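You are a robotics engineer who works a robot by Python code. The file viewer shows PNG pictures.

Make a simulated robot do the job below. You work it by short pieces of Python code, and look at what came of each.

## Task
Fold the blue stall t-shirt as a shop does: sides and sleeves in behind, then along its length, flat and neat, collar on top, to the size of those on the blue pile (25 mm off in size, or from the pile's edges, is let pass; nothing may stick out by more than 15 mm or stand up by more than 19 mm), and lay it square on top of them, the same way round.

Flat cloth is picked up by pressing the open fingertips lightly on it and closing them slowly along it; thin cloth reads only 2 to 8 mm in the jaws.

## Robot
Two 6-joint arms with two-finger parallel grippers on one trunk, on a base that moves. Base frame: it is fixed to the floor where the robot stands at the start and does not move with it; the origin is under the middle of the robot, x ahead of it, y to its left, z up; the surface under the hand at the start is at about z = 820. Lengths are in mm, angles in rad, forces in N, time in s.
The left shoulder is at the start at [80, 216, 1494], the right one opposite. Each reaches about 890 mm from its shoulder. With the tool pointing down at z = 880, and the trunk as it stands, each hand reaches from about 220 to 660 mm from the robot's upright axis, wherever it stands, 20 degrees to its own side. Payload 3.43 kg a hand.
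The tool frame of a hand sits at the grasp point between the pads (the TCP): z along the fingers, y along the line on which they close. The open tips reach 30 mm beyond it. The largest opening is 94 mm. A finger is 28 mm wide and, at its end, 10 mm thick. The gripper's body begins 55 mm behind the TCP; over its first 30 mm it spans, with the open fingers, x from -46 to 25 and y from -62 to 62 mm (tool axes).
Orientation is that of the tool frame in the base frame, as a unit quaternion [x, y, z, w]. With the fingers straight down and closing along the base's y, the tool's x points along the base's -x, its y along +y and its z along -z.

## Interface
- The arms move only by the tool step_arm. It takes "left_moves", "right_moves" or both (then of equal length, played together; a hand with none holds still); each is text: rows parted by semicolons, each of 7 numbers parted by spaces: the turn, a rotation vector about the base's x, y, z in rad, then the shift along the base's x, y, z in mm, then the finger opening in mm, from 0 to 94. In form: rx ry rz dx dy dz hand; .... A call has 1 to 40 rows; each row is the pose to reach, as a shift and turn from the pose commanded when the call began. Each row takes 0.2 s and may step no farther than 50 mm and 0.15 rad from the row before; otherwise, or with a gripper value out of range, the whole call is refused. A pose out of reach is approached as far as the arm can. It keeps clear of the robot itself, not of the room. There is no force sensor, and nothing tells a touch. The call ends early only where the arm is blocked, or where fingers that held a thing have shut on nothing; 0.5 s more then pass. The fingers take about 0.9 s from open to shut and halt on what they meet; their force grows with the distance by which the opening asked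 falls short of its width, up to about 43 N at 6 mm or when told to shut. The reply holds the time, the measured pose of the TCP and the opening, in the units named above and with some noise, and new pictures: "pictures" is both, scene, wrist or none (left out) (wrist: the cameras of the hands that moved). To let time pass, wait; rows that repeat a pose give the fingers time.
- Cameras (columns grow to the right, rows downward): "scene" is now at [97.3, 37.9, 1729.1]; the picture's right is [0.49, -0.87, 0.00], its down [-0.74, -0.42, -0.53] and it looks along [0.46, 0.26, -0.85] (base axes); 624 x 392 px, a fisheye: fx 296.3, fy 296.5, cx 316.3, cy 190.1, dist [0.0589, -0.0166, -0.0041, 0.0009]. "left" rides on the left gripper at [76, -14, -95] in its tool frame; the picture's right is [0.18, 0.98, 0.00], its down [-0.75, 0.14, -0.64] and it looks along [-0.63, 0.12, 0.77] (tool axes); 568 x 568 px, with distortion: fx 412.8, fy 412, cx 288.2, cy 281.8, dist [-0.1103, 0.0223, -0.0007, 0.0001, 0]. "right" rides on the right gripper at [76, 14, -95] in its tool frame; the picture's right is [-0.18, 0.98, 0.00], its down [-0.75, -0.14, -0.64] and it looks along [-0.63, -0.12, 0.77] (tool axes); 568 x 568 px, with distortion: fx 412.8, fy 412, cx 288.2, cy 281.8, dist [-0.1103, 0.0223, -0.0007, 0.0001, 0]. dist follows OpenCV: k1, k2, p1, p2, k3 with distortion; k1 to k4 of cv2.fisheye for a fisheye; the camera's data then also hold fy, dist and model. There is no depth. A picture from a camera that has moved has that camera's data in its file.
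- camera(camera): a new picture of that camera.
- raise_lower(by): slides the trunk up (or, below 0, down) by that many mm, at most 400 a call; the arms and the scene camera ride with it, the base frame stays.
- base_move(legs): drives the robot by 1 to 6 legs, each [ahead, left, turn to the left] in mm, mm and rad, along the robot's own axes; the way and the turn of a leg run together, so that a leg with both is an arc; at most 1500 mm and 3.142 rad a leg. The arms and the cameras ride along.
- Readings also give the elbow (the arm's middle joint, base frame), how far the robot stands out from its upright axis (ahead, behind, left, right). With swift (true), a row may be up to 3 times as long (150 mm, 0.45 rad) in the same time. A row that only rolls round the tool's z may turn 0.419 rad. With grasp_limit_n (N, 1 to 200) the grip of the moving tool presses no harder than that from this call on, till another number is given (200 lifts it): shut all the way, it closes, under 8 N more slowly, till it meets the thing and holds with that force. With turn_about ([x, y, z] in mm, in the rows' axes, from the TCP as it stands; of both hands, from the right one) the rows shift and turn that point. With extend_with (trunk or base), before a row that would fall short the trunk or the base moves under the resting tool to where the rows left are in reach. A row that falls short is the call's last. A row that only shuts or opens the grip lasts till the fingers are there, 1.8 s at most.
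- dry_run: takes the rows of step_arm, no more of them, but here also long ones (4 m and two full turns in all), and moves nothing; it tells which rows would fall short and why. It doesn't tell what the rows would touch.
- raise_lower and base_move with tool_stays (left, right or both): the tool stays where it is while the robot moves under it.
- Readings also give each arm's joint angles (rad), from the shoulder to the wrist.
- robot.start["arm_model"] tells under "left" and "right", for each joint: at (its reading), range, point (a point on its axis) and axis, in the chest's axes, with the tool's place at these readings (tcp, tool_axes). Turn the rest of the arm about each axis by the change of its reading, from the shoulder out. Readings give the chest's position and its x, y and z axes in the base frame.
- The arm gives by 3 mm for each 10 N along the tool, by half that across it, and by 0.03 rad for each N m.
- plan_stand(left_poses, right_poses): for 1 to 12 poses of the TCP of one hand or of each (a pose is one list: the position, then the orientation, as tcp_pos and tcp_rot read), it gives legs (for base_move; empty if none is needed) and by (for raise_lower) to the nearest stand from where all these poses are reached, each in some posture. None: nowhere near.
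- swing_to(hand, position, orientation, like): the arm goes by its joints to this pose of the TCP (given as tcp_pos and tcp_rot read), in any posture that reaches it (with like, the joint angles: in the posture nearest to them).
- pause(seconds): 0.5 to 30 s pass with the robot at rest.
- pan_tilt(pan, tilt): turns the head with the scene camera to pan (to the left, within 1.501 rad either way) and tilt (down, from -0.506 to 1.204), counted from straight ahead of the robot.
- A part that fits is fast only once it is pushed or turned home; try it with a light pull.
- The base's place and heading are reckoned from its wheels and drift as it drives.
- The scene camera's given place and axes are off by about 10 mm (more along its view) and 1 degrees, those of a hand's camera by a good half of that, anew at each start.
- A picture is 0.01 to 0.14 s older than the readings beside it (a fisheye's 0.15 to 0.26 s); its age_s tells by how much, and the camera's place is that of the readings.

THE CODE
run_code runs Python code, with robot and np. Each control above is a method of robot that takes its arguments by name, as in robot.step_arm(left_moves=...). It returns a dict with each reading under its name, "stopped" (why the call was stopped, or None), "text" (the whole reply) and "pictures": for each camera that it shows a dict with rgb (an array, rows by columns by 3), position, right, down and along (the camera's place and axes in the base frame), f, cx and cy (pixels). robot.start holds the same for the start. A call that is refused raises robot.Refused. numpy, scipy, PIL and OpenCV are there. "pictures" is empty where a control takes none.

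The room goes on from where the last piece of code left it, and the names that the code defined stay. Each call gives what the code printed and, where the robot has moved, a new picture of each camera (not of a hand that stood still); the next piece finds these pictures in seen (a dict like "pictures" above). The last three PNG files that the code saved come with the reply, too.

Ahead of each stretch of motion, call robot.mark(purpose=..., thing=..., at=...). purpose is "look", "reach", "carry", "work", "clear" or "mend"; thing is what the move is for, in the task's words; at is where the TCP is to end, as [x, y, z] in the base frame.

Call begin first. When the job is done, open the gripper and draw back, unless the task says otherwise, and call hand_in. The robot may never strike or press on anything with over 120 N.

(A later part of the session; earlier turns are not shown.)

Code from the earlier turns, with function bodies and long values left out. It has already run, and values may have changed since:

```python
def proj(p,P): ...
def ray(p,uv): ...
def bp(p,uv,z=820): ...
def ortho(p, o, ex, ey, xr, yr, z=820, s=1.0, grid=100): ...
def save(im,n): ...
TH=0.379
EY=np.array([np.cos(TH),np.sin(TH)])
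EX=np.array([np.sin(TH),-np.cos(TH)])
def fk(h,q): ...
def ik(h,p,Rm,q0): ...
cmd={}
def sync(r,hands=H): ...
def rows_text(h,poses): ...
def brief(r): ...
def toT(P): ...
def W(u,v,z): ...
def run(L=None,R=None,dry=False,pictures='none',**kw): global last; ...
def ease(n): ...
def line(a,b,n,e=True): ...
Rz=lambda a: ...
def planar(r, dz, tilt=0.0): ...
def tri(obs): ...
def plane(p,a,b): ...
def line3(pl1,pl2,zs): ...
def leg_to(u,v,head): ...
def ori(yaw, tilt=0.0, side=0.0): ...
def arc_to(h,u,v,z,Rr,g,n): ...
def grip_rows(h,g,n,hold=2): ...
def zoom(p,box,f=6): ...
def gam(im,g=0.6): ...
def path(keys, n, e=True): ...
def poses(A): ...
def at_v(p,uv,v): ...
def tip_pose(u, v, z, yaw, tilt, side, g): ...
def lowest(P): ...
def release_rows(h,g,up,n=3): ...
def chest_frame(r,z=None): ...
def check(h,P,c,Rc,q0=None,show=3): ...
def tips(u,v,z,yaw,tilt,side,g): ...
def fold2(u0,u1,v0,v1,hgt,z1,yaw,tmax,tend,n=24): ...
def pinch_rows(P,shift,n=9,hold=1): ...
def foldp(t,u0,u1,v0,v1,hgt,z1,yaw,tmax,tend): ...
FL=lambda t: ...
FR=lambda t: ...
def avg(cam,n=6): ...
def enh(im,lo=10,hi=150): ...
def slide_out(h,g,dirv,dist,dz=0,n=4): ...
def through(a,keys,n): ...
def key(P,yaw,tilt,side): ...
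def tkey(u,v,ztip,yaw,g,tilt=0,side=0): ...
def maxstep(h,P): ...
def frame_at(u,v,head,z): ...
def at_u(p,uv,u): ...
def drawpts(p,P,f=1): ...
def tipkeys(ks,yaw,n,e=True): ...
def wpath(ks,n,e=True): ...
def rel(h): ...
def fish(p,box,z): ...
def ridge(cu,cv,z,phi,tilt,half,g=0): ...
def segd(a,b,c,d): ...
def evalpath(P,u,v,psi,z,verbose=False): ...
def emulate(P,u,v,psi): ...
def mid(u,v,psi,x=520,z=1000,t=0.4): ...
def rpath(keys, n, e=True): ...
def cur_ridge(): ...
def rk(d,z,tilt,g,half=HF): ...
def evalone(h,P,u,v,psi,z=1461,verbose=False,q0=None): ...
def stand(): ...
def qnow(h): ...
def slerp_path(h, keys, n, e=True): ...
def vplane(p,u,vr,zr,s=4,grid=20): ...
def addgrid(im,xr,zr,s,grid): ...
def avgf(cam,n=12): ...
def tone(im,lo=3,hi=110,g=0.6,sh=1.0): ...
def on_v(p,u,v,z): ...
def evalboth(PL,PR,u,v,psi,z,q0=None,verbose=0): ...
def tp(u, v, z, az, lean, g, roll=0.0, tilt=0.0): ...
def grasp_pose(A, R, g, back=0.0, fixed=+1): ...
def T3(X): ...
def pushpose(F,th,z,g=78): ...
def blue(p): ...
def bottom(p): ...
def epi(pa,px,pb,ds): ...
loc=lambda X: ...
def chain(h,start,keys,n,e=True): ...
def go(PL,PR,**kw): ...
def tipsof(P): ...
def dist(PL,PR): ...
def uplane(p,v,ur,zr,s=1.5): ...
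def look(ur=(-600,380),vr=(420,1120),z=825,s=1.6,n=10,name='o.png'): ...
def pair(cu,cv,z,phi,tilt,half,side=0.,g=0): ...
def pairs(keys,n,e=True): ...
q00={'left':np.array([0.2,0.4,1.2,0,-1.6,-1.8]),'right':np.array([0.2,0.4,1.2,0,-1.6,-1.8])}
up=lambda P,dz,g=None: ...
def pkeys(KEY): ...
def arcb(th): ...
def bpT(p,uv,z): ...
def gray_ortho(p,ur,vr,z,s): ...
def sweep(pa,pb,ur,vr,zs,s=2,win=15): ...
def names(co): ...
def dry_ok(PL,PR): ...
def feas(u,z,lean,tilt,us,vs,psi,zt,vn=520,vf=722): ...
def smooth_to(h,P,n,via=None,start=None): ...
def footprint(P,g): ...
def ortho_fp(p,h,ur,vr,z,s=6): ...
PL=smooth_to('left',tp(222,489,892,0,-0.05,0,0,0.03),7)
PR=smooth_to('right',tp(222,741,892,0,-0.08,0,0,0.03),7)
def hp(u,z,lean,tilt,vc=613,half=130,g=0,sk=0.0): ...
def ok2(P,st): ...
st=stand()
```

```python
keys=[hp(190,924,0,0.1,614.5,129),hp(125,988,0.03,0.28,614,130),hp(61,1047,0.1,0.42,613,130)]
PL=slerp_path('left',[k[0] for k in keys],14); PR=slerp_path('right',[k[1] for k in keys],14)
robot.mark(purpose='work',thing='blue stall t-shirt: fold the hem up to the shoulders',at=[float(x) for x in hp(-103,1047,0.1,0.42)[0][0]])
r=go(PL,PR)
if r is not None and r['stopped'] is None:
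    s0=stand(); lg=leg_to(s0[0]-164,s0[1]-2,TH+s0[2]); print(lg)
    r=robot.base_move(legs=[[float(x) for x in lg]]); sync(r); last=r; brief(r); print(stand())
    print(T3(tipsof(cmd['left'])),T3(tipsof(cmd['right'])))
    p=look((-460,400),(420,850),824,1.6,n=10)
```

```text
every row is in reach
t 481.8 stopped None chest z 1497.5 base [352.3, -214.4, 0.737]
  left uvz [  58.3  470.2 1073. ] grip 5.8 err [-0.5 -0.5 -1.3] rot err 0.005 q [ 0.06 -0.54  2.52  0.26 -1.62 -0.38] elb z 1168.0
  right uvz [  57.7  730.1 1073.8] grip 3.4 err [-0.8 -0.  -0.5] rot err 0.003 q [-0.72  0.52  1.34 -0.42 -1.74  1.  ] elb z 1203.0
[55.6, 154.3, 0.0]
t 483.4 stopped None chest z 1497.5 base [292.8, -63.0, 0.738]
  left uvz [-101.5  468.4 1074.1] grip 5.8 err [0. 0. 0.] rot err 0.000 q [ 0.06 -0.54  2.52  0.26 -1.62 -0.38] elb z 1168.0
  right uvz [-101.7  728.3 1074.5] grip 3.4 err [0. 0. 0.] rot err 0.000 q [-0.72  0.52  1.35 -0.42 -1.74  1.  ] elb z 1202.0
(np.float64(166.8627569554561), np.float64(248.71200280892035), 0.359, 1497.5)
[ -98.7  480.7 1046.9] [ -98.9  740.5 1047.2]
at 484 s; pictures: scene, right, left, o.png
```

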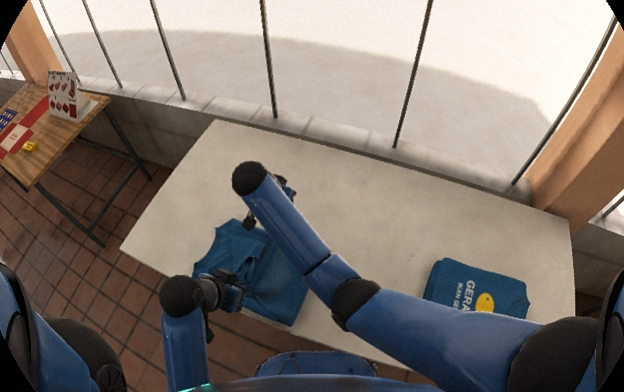

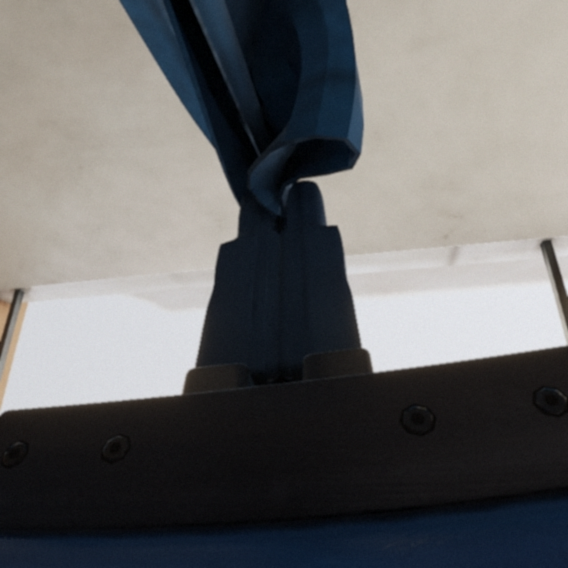

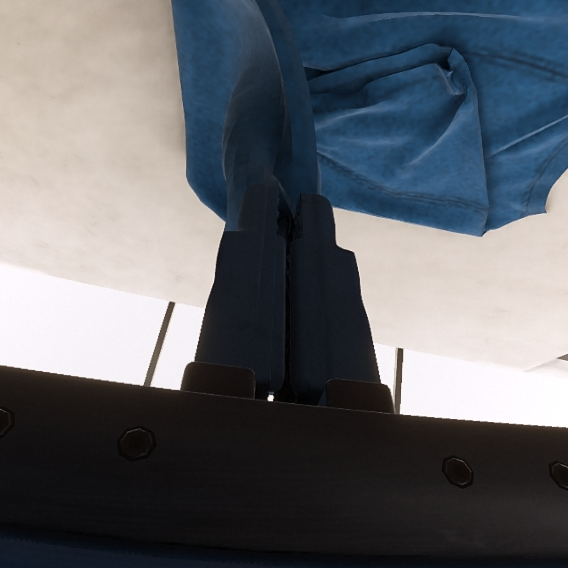

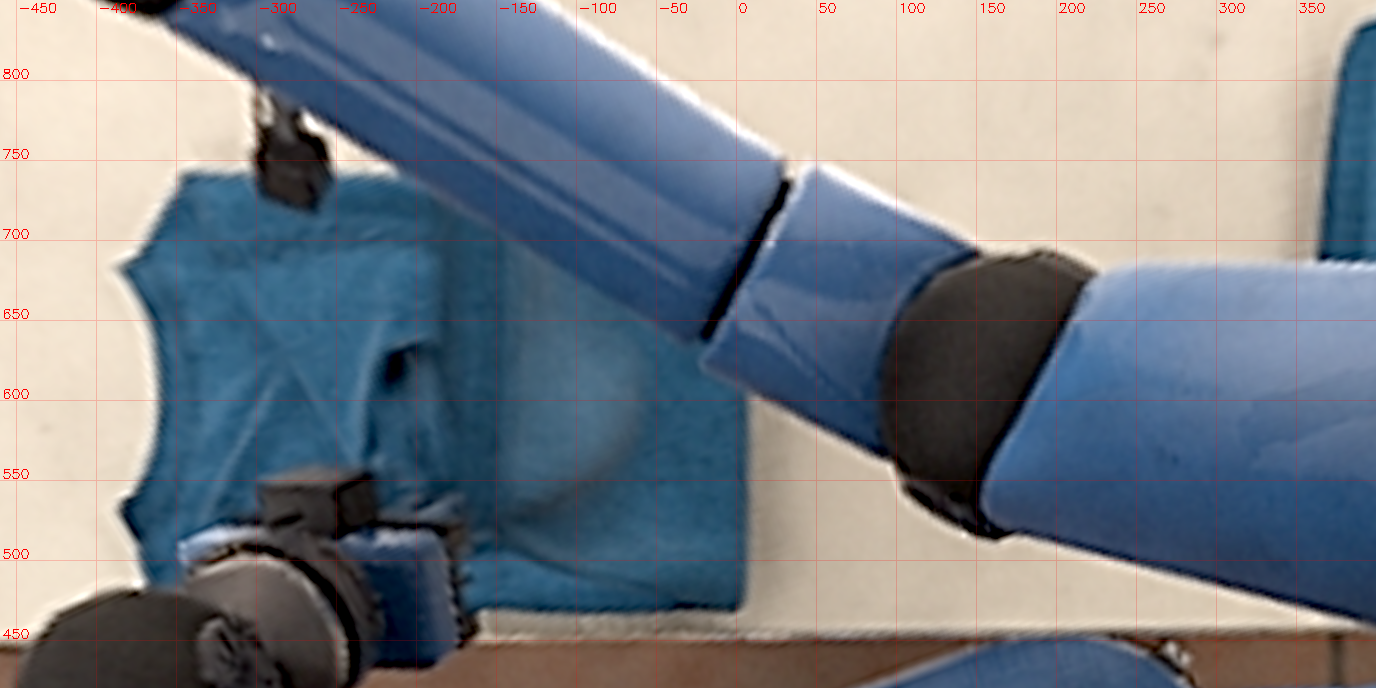

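```python
s0=stand(); lg=leg_to(-145,247,TH+s0[2]); print(lg)
robot.mark(purpose='work',thing='blue stall t-shirt: fold the hem up to the shoulders',at=[float(x) for x in cmd['left'][0]])
r=robot.base_move(legs=[[float(x) for x in lg]],tool_stays='both'); sync(r); last=r; brief(r); print(stand())
print(T3(tipsof(cmd['left'])),T3(tipsof(cmd['right'])))
p=look((-460,200),(420,850),824,2,n=10)
```

```text
[108.0, 292.6, 0.0]
t 488.4 stopped None chest z 1497.5 base [226.1, 91.5, 0.741]
  left uvz [-106.7  467.2 1072.8] grip 5.8 err [0. 0. 0.] rot err 0.000 q [-1.02 -0.45  2.47 -0.18 -1.61  0.59] elb z 1156.0
  right uvz [-106.9  726.7 1073.1] grip 3.4 err [0. 0. 0.] rot err 0.000 q [-0.51  0.14  1.91 -0.4  -1.83  0.74] elb z 1144.0
(np.float64(-1.3516057235307668), np.float64(243.90906740416216), 0.362, 1497.5)
[-103.9  479.6 1045.6] [-104.   738.9 1045.8]
at 489 s; pictures: scene, o.png
```

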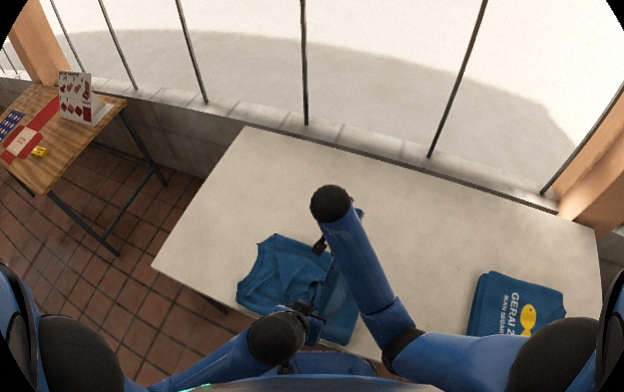

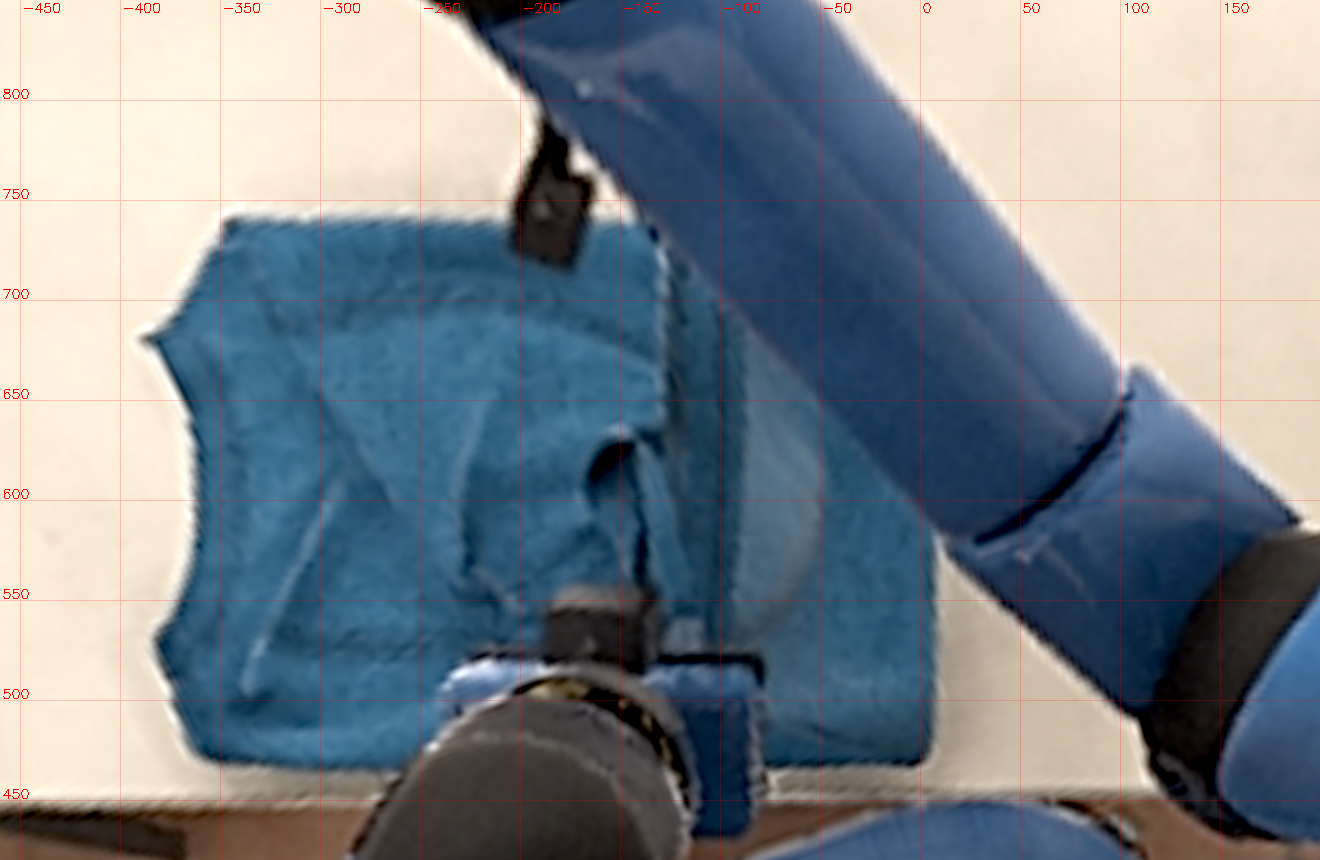

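```python
print(last['text'][-260:])
keys=[hp(-150,1003,0.08,0.3,609,130),hp(-205,948,0.08,0.12,608,130)]
PL=slerp_path('left',[k[0] for k in keys],9); PR=slerp_path('right',[k[1] for k in keys],9)
print([ (us,ok2(keys[-1],(us,246,.362,1497.5))) for us in (-1,-100,-185)])
robot.mark(purpose='work',thing='blue stall t-shirt: fold the hem up to the shoulders',at=[float(x) for x in PL[-1][0]])
r=go(PL,PR)
if r is not None and r['stopped'] is None:
    s0=stand(); lg=leg_to(-185,248,TH+s0[2]); print(lg)
    r=robot.base_move(legs=[[float(x) for x in lg]],tool_stays='both'); sync(r); last=r; brief(r); print(stand()); print(r['text'][-200:])
    print(T3(tipsof(cmd['left'])),T3(tipsof(cmd['right'])))
    p=look((-460,200),(420,850),824,2,n=10)
```

```text
11.0]
robot x, y, heading: [226.1, 91.5, 0.741]
stands out: [510.0, 400.0, 400.0, 340.0]
chest position: [225.7, 93.4, 1497.5]
chest axes: [[0.737, 0.6759, 0.0], [-0.6759, 0.737, 0.0004], [0.0002, -0.0003, 1.0]]
head pan, tilt: [-0.002, 0.948]
cut short: leg 1
[(-1, (True, {'err': 0.0, 'clear': 202.68, 'q5': 0.34, 'q5min': 1.66, 'elb': 260.11, 'q3min': 1.24, 'q3max': 2.19, 'q4': 0.14, 'q6': 0.89, 'dq': 0.0})), (-100, (True, {'err': 0.0, 'clear': 175.44, 'q5': 0.26, 'q5min': 1.66, 'elb': 251.94, 'q3min': 1.56, 'q3max': 2.14, 'q4': 0.14, 'q6': 0.74, 'dq': 0.0})), (-185, (True, {'err': 0.0, 'clear': 141.64, 'q5': 0.24, 'q5min': 1.69, 'elb': 245.02, 'q3min': 1.75, 'q3max': 2.03, 'q4': 0.14, 'q6': 0.74, 'dq': 0.0}))]
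every row is in reach
t 490.9 stopped None chest z 1497.5 base [226.1, 91.6, 0.741]
  left uvz [-208.2  474.5  977.5] grip 5.8 err [-0.2  0.8 -0.2] rot err 0.007 q [-0.4  -0.41  2.19  0.08 -1.66  0.04] elb z 1151.0
  right uvz [-208.6  734.3  977.8] grip 3.4 err [-0.6  1.1  0.1] rot err 0.004 q [-0.54  0.43  1.25 -0.14 -1.67  0.89] elb z 1183.0
[68.8, 170.2, 0.0]
t 495.0 stopped None chest z 1497.5 base [171.9, 245.2, 0.739]
  left uvz [-205.6  474.5  977.5] grip 5.8 err [0. 0. 0.] rot err 0.000 q [-1.06 -0.24  2.06 -0.02 -1.68  0.69] elb z 1137.0
  right uvz [-205.7  734.4  977.5] grip 3.4 err [0. 0. 0.] rot err 0.000 q [-0.28  0.09  1.72 -0.14 -1.76  0.62] elb z 1140.0
(np.float64(-164.1978450857966), np.float64(250.42307734947423), 0.36, 1497.5)
0.0, 400.0, 340.0, 330.0]
chest position: [169.7, 243.1, 1497.5]
chest axes: [[0.7374, 0.6754, 0.0], [-0.6754, 0.7374, 0.0005], [0.0003, -0.0004, 1.0]]
head pan, tilt: [-0.002, 0.948]
cut short: leg 1
[-203.2  478.1  947.8] [-203.3  738.   947.8]
at 495 s; pictures: scene, right, left, o.png
```

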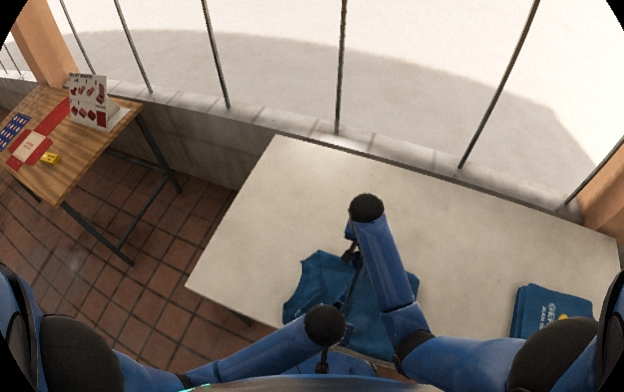

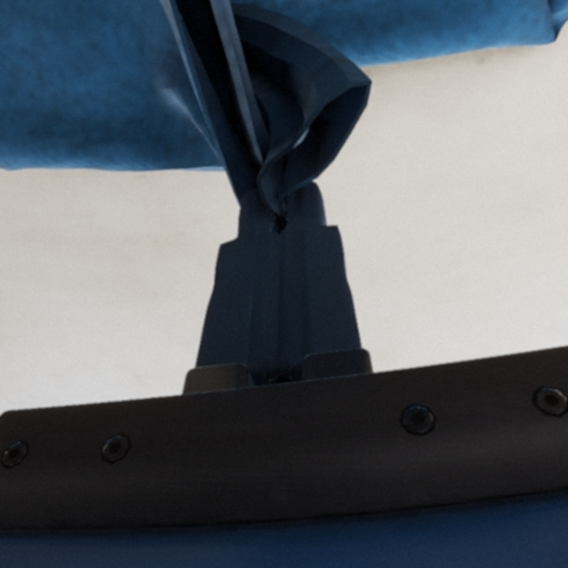

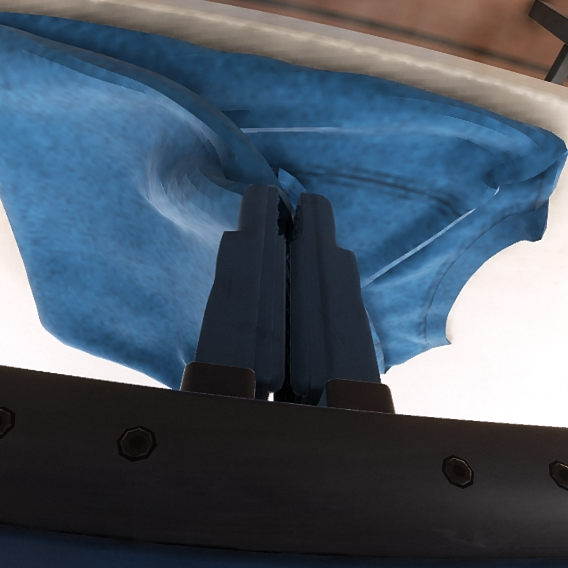

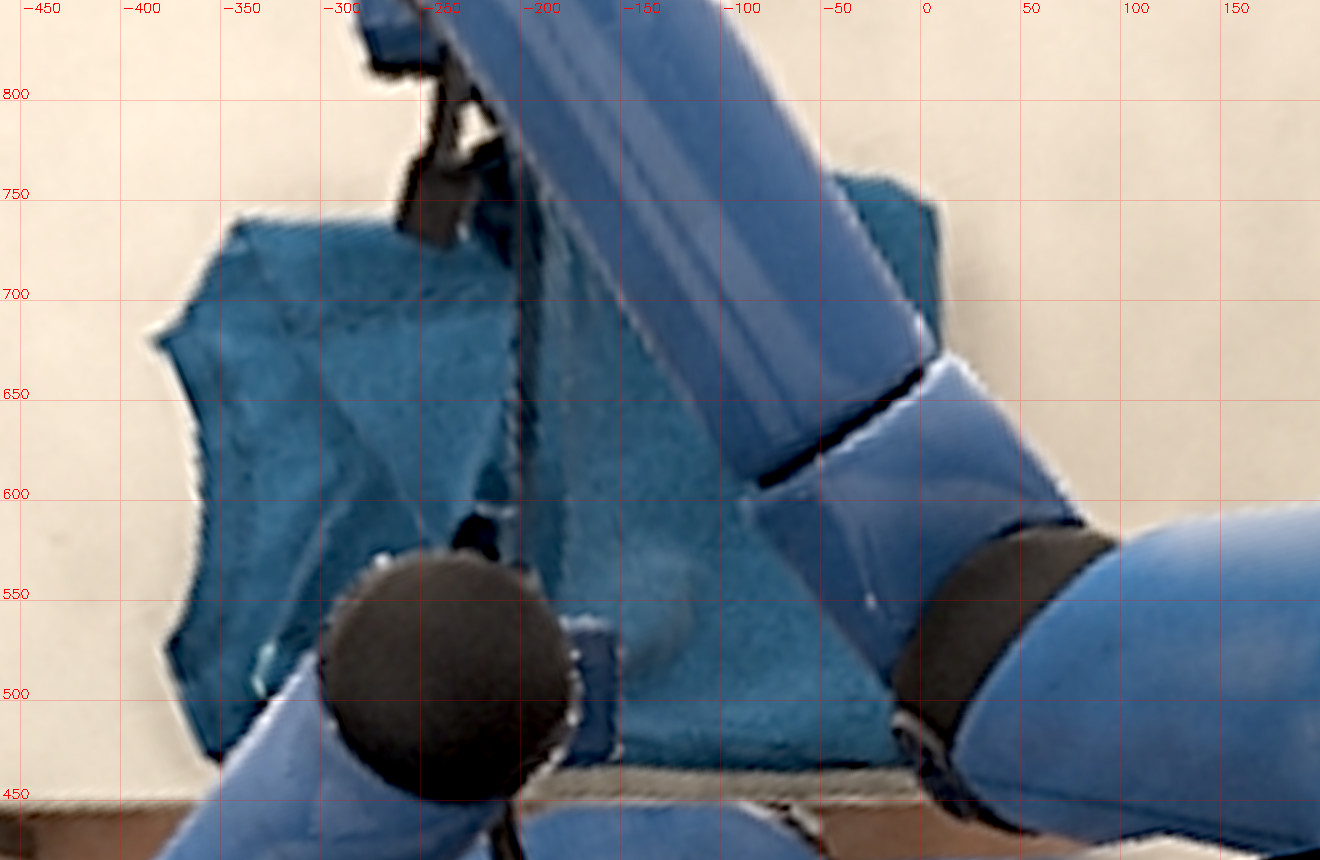

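```python
keys=[hp(-250,945,0.12,0.08,606,131)]
PL=slerp_path('left',[k[0] for k in keys],6); PR=slerp_path('right',[k[1] for k in keys],6)
robot.mark(purpose='work',thing='blue stall t-shirt: fold the hem up to the shoulders',at=[float(x) for x in PL[-1][0]])
r=go(PL,PR)
p=look((-460,200),(420,850),826,2,n=10)
```

```text
every row is in reach
t 496.8 stopped None chest z 1497.5 base [171.9, 245.3, 0.739]
  left uvz [-254.5  472.9  974.6] grip 5.8 err [-0.1  0.9 -0.1] rot err 0.002 q [-0.86 -0.32  2.12  0.07 -1.67  0.51] elb z 1142.0
  right uvz [-254.2  734.6  974.5] grip 3.4 err [-0.3  0.5 -0.2] rot err 0.005 q [-0.37  0.21  1.56 -0.15 -1.79  0.71] elb z 1151.0
at 497 s; pictures: scene, right, left, o.png
```

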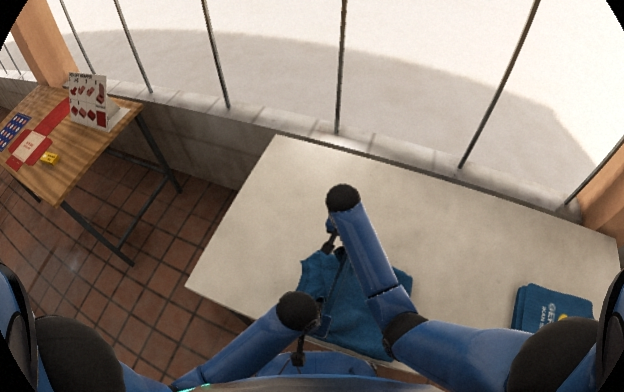

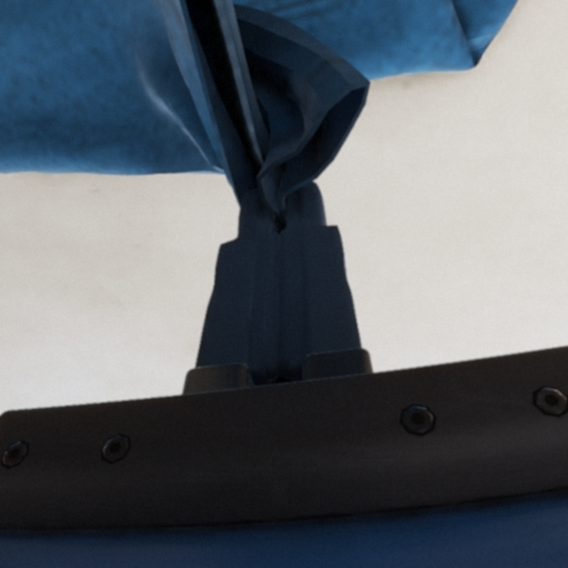

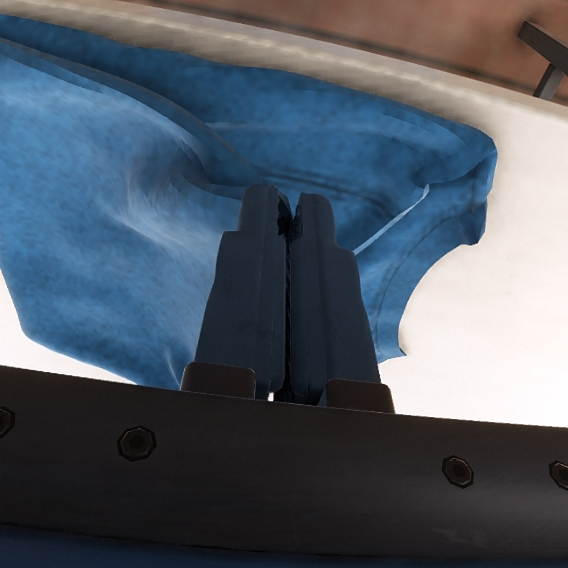

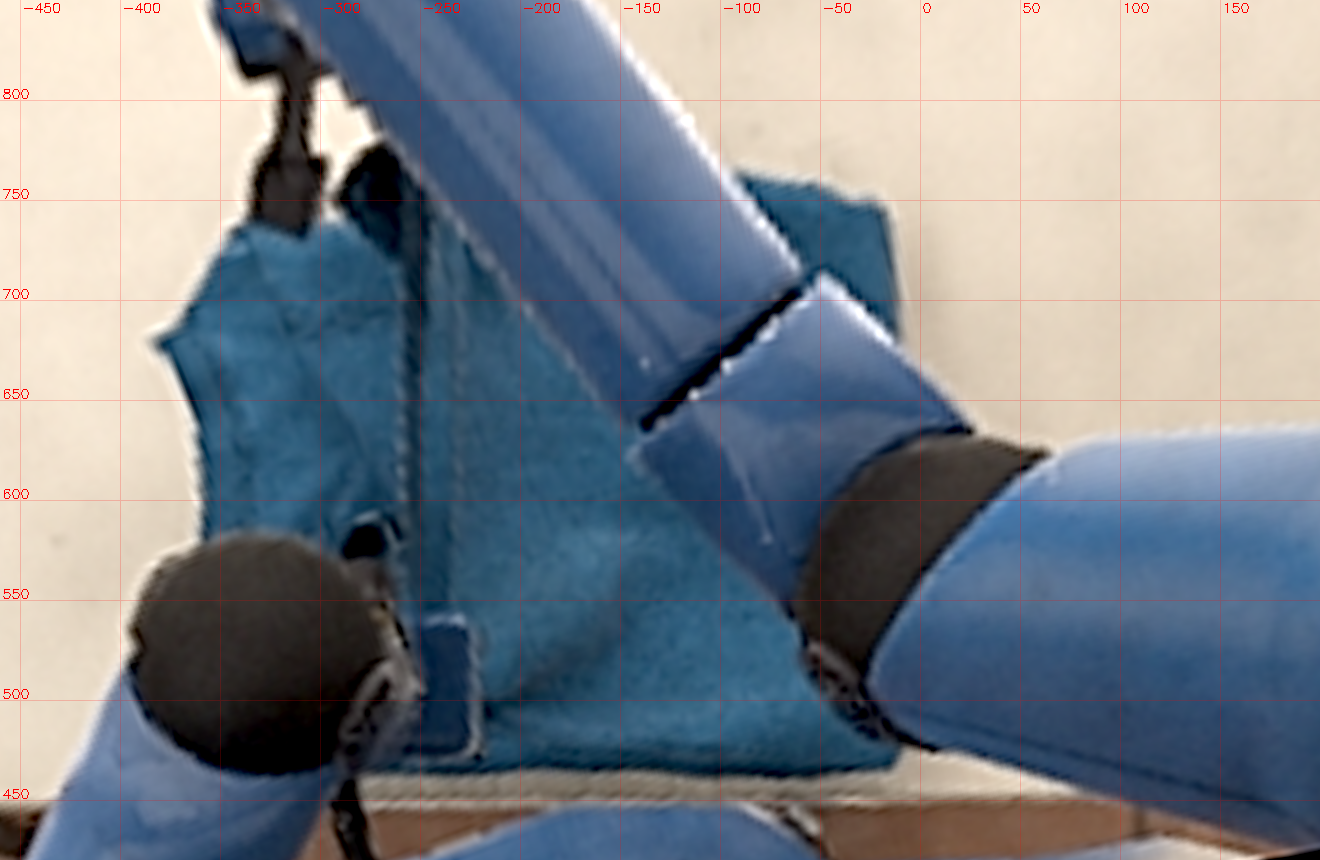

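```python
keys=[hp(-285,892,0.2,0.03,604,128),hp(-314,846,0.3,0.0,603,126)]
for l in (0.3,0.25,0.2,0.12):
    keys[-1]=hp(-314,846,l,0.0,603,126)
    PL=slerp_path('left',[k[0] for k in keys],9); PR=slerp_path('right',[k[1] for k in keys],9)
    ok,t=dry_ok(PL,PR); print(l,ok,t[:120])
    if ok: break
robot.mark(purpose='work',thing='blue stall t-shirt: fold the hem up to the shoulders',at=[float(x) for x in PL[-1][0]])
r=go(PL,PR)
p=look((-460,200),(420,850),830,2,n=10)
pa=avg('left',4); pb=avg('right',4)
save(np.hstack([ortho_fp(pa,'left',(-420,-240),(440,600),832,4),gam(ortho_fp(pb,'right',(-420,-240),(630,790),832,4),0.7)]),'l2.png')
```

```text
0.3 True every row is in reach
every row is in reach
every row is in reach
t 499.2 stopped None chest z 1497.5 base [171.9, 245.4, 0.739]
  left uvz [-323.4  477.4  874.3] grip 5.8 err [ 0.2  0.7 -0.4] rot err 0.004 q [-0.41 -0.32  1.78  0.3  -1.45  0.  ] elb z 1142.0
  right uvz [-324.   728.7  874.4] grip 3.2 err [-0.7  0.9 -0.3] rot err 0.004 q [-0.51  0.57  0.66 -0.19 -1.46  0.92] elb z 1213.0
at 499 s; pictures: scene, right, left, o.png, l2.png
```

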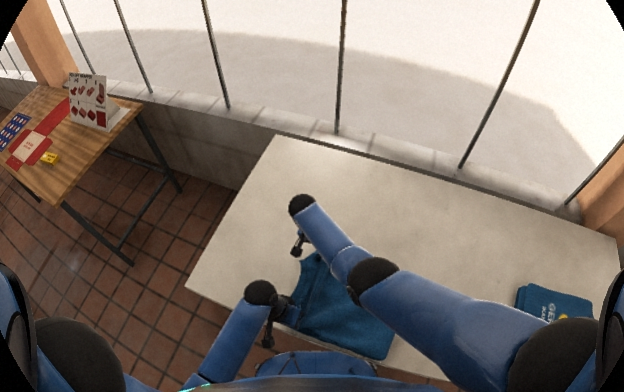

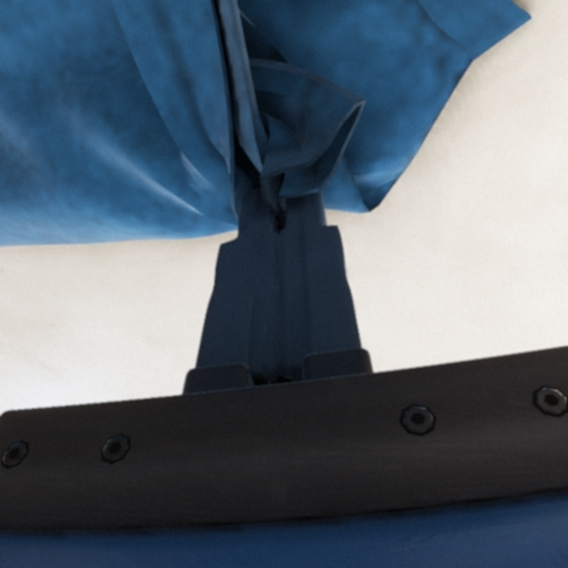

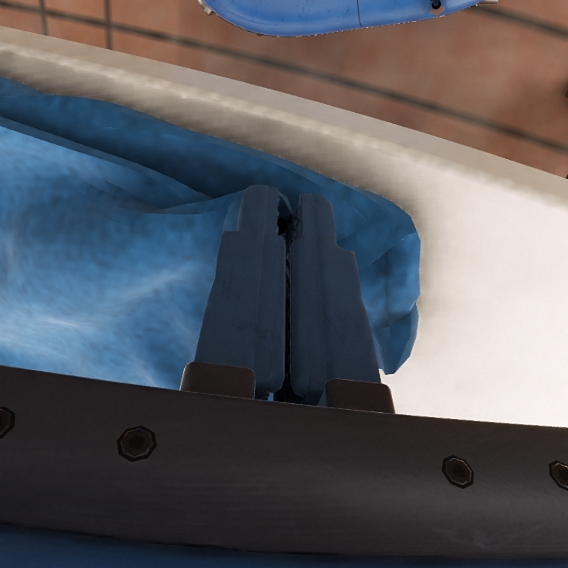

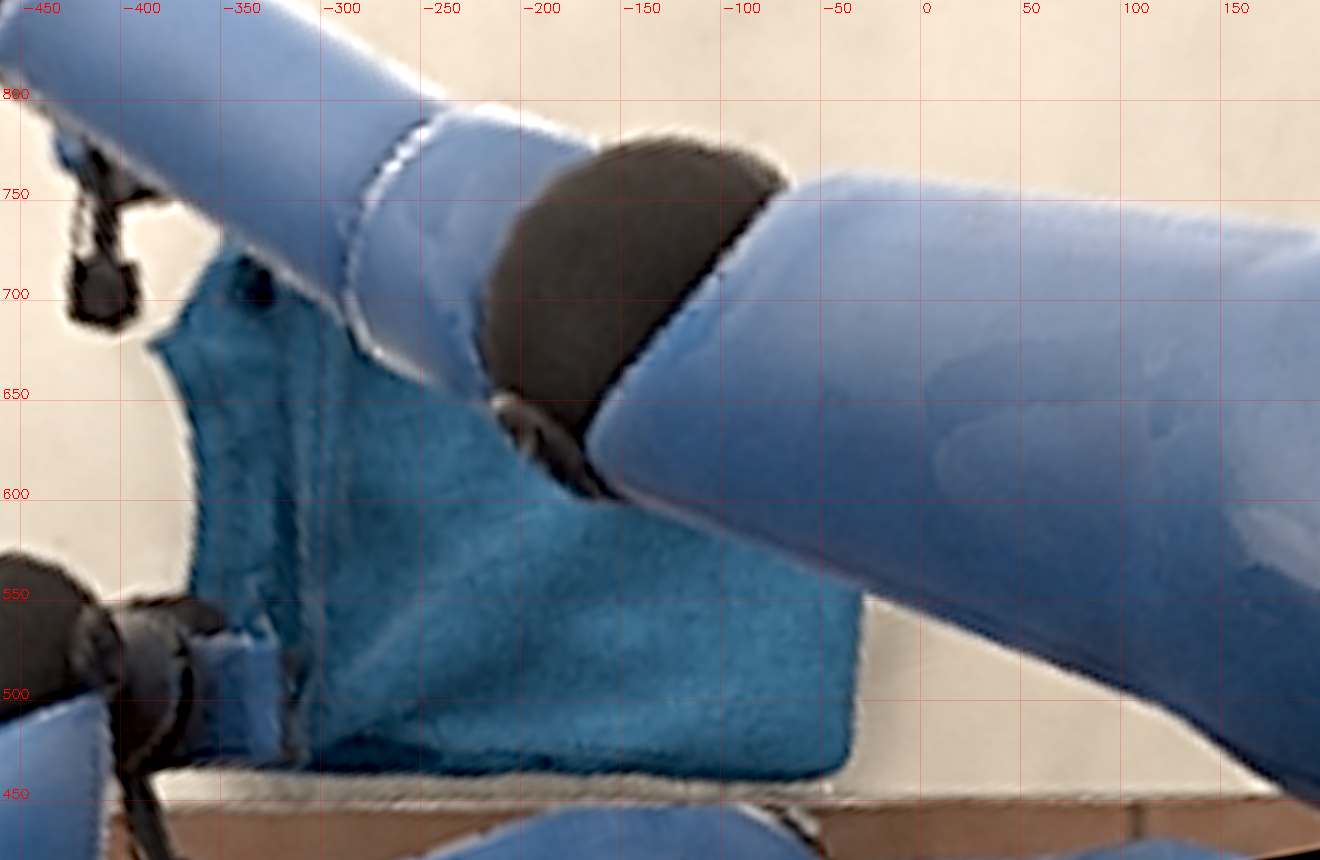

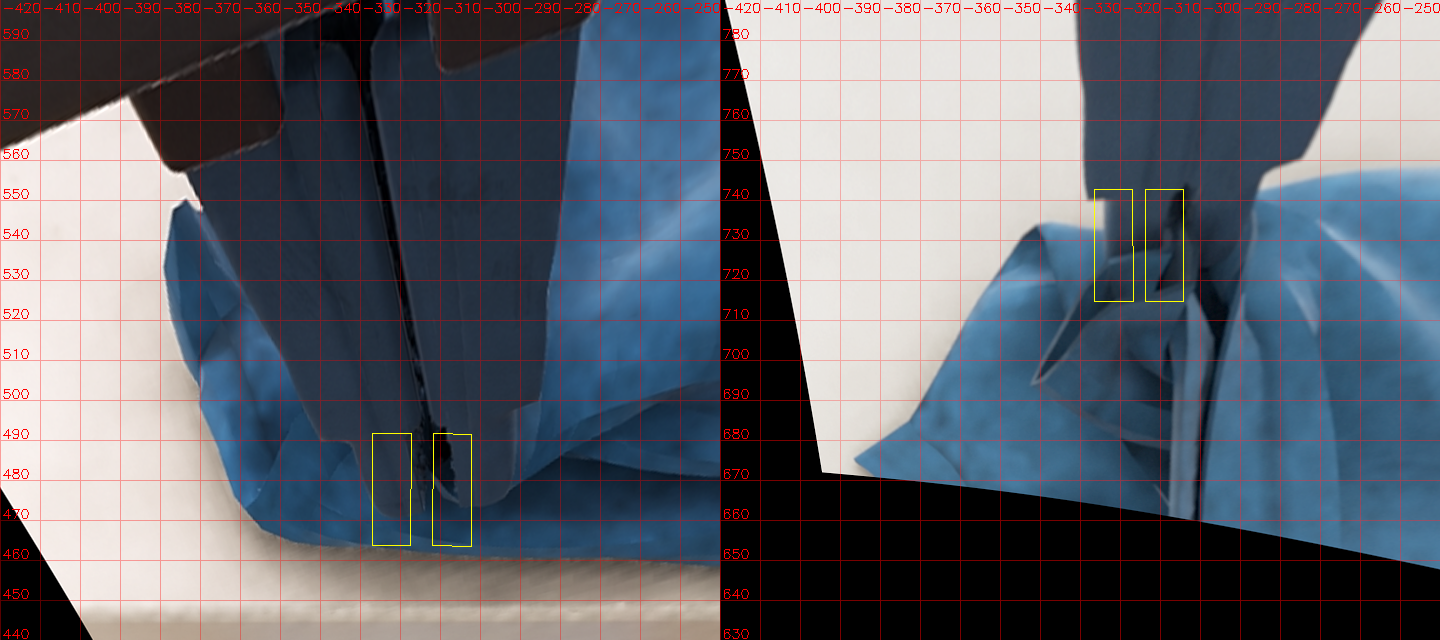

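```python
L0=up(cmd['left'],0,26); R0=up(cmd['right'],0,26)
k1=hp(-336,858,0.2,0.0,603,126,g=28); k2=hp(-356,885,0.08,0.0,603,124,g=36); k3=hp(-352,915,0.0,0.03,603,120,g=50)
PL=[L0]+chain('left',L0,[k1[0],k2[0],k3[0]],10); PR=[R0]+chain('right',R0,[k1[1],k2[1],k3[1]],10)
robot.mark(purpose='clear',thing='blue stall t-shirt: let go of the hem',at=[float(x) for x in PL[-1][0]])
r=go(PL,PR)
p=look((-460,100),(420,820),832,2.4,n=12)
pa=avg('left',5); pb=avg('right',5)
save(np.hstack([ortho(pa,W(0,0,0),EX,EY,(-420,-240),(440,620),z=832,s=4,grid=10),gam(ortho(pb,W(0,0,0),EX,EY,(-420,-240),(610,790),z=832,s=4,grid=10),0.7)]),'l2.png')
```

```text
every row is in reach
t 502.9 stopped None chest z 1497.5 base [171.9, 245.3, 0.739]
  left uvz [-352.6  482.1  945. ] grip 49.9 err [-0.3  0.5  0. ] rot err 0.006 q [-0.54 -0.34  2.05 -0.   -1.68  0.17] elb z 1144.0
  right uvz [-352.5  721.9  944.8] grip 50.4 err [-0.4  0.4 -0.2] rot err 0.006 q [-0.49  0.36  1.26 -0.03 -1.6   0.85] elb z 1172.0
at 503 s; pictures: scene, right, left, o.png, l2.png
```

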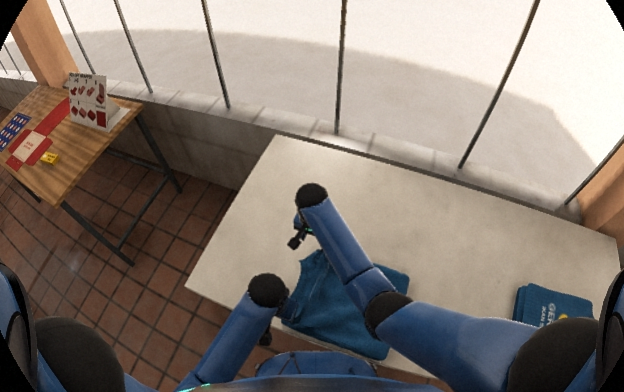

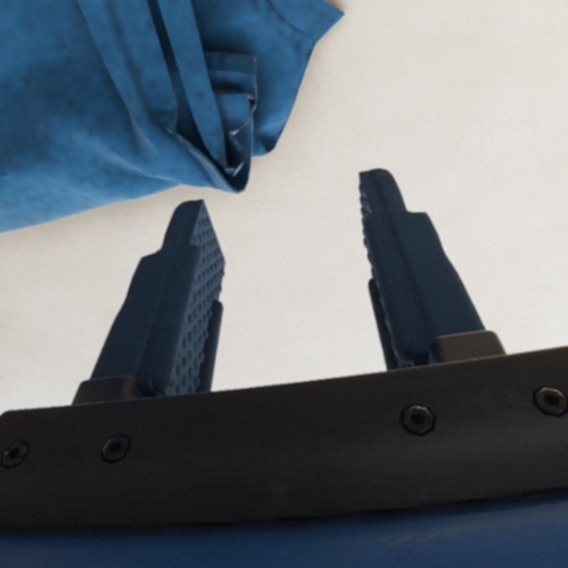

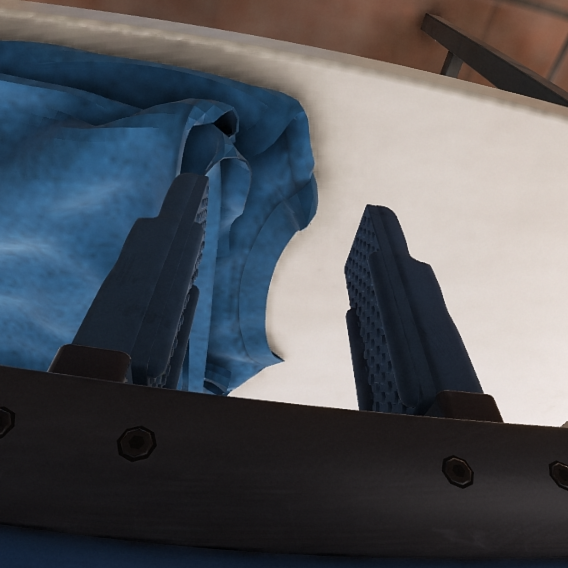

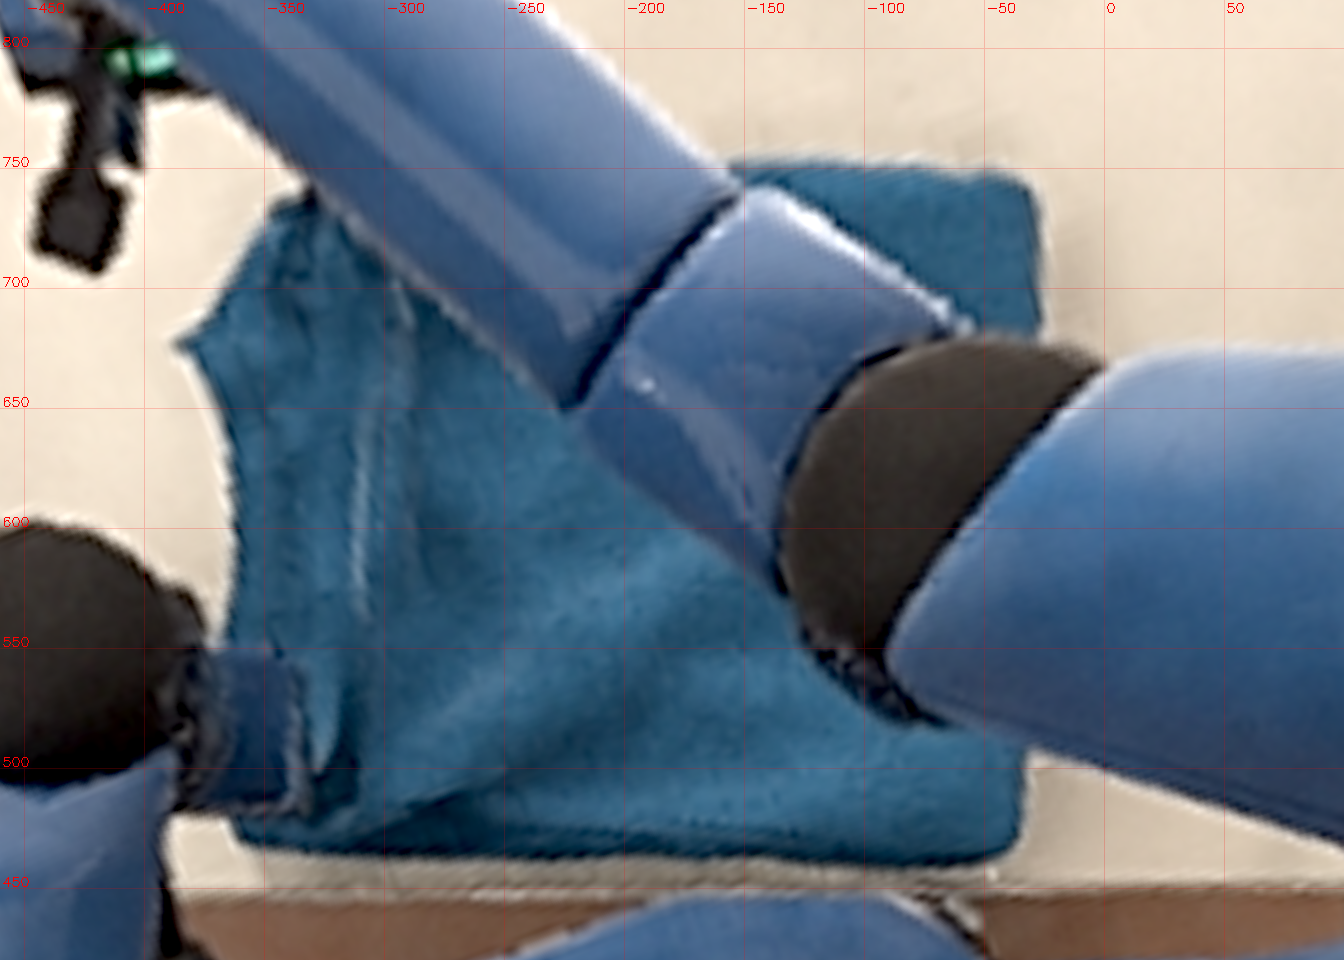

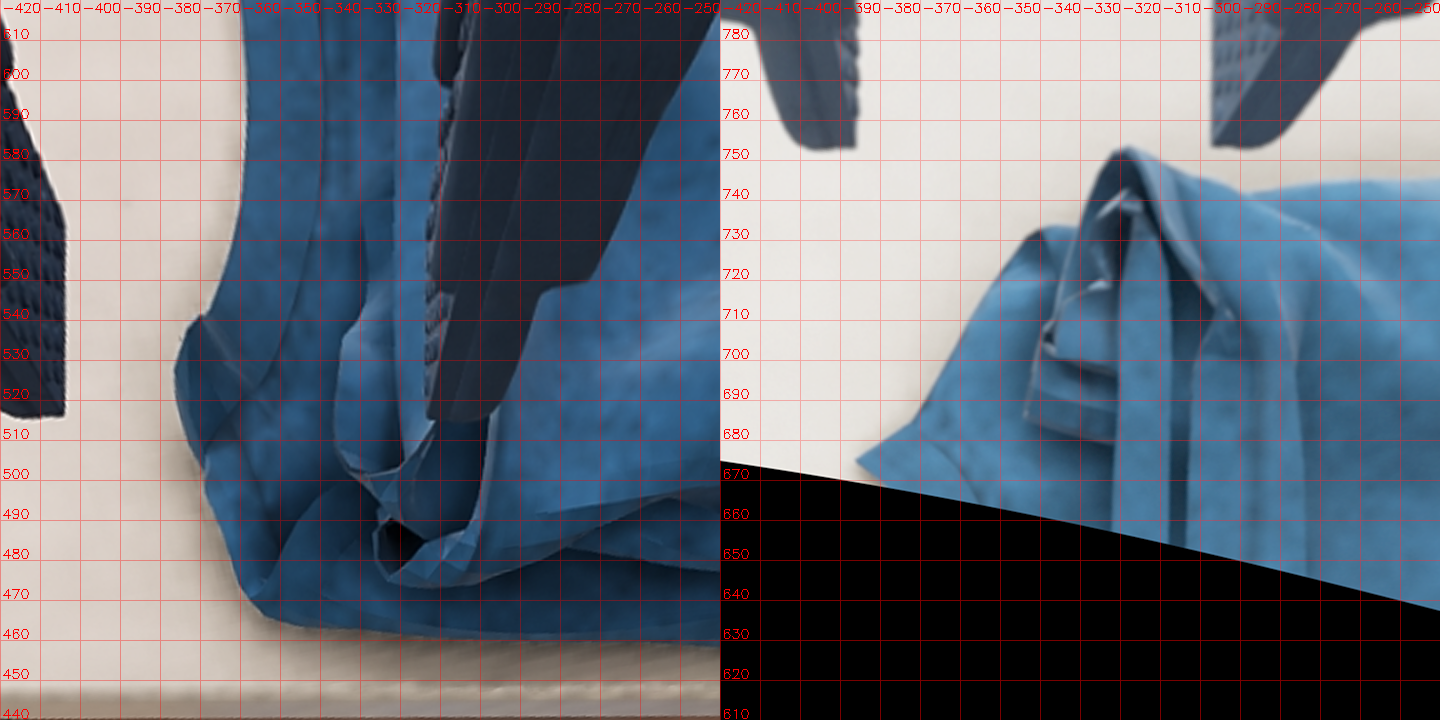

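```python
va,vb=avg('left',8),avg('right',8)
k=hp(-305,900,0.0,0.0,605,122,g=56)
PL=smooth_to('left',k[0],6); PR=smooth_to('right',k[1],6)
robot.mark(purpose='reach',thing='blue stall t-shirt: open end of the packet',at=[float(x) for x in PL[-1][0]])
r=go(PL,PR)
wa,wb=avg('left',8),avg('right',8)
def hmap(p1,p2,ur,vr,step=8,thr=0.6,zs=np.arange(816,885,1.0),win=13):
    Hh,Cc=sweep(p1,p2,ur,vr,zs,2,win)
    print('    '+' '.join('%4d'%(ur[0]+j/2) for j in range(step,Hh.shape[1],2*step)))
    for i in range(step,Hh.shape[0],2*step): print('%3d '%int(vr[1]-i/2)+' '.join(('%4d'%Hh[i,j] if Cc[i,j]>thr else '   .') for j in range(step,Hh.shape[1],2*step)))
hmap(va,wa,(-400,-250),(445,600))
hmap(vb,wb,(-400,-250),(650,770))
save(np.hstack([zoom(wa,(60,20,440,400),2),gam(zoom(wb,(100,0,480,380),2),0.7)]),'l2.png')
```

```text
every row is in reach
t 504.6 stopped None chest z 1497.5 base [171.9, 245.3, 0.739]
  left uvz [-306.   483.1  930. ] grip 55.4 err [-0.3  0.9  0. ] rot err 0.003 q [-0.72 -0.28  1.96 -0.   -1.67  0.35] elb z 1139.0
  right uvz [-305.7  727.3  929.9] grip 56.0 err [ 0.   0.8 -0.1] rot err 0.001 q [-0.4   0.28  1.33  0.   -1.61  0.76] elb z 1160.0
    -396 -388 -380 -372 -364 -356 -348 -340 -332 -324 -316 -308 -300 -292 -284 -276 -268 -260 -252
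596    .    .    .    .  828  828  829  828    .  848    .    .    .    .    .    .    .    .  821
588    .    .    .    .  828  829  829  828  828  849    .    .    .    .    .    .    .  846    .
580    .    .    .    .  829  830  828  828  829  849    .    .    .    .    .    .    .  864    .
572    .    .    .    .    .  831  830  829    .  850    .    .    .    .    .    .    .    .    .
564    .    .    .    .    .  832  830  830  826    .  832    .    .    .    .    .    .    .    .
556  819    .    .    .    .    .  830  830  831    .    .    .    .    .    .    .    .    .    .
548    .    .    .    .    .    .  830  831  838  852  836  842    .    .    .    .    .    .    .
540    .    .    .    .    .    .  831    .  842  854    .    .    .    .    .    .    .    .    .
532    .    .    .    .    .    .  833    .  845    .    .    .    .    .    .    .    .    .    .
524    .    .    .    .    .    .    .    .  849  853    .  859    .    .    .  849    .    .    .
516    .    .    .    .    .  830    .  856  855  855    .  853    .    .    .  854    .    .    .
508  825    .    .    .  855  833    .  858  858  856    .    .    .    .    .  860    .    .    .
500    .    .  852  833    .  836    .    .  860  857    .  861    .  858  857  861    .    .    .
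492    .    .  825  834  834  838    .  859  860    .  867  860  861    .  859  862    .    .  836
484    .    .  836  845  835  838  847  848  856    .  856  860  861  863  865  866  819  827  825
476    .    .    .  853  836  836  846    .  853  853  858  860  861  871  870  834  833  833  830
468    .    .    .  826  836  834  827  836  837  839  857  859  855  858  837  837  838  840  837
460  816  816  816  816  833  834  816    .  842  837  863  862  861  842  847  842  842  864  850
452  832  835  831  836  827  821  821  816  818  816  816  847  816  842  847  829  845  829  823
    -396 -388 -380 -372 -364 -356 -348 -340 -332 -324 -316 -308 -300 -292 -284 -276 -268 -260 -252
766    .    .    .    .    .    .    .    .    .    .  824    .    .    .    .    .    .    .  816
758    .    .    .    .    .    .    .    .    .  840  838  831    .    .    .    .    .  816  816
750    .    .    .    .    .    .    .    .  843  852  849  840    .    .  820  823  829  827  824
742    .    .    .    .    .    .  822  826  844  849  853  846  841    .  837  843  845  832  828
734    .    .    .    .    .  822  828  832  841  850  854  849  848  850  852  856  849  843    .
726    .    .    .    .    .  824  825  829  842  845  857  853  852  872  872  854  854  852  854
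718    .    .    .    .  823  824  825    .  848  846  856  855  853  884  855  855  855  856  859
710    .    .    .  820  825  824    .  846  851  847  851  852  853  861  858  858  857  856  857
702    .    .  816  825  825  825    .    .  848  848  850  851  854  861  856  860  859  856  858
694    .    .  823  825  826  827  845  847  843  849  850  850  852  854  854  852  860  859  858
686    .  817  824  825  826  827  827  845  844  848  849  848  848  855  855  850  856  852    .
678    .    .    .    .    .    .    .    .  834  846  847  846  846  853  857  850  846  844  835
670    .    .    .    .    .    .    .    .    .  845  846  844  843  851  858    .  842  844  840
662    .    .    .    .    .    .    .    .    .    .    .    .    .    .    .    .    .    .  837
654    .    .    .    .    .    .    .    .    .    .    .    .    .    .    .    .    .    .  842
at 505 s; pictures: scene, right, left, l2.png
```

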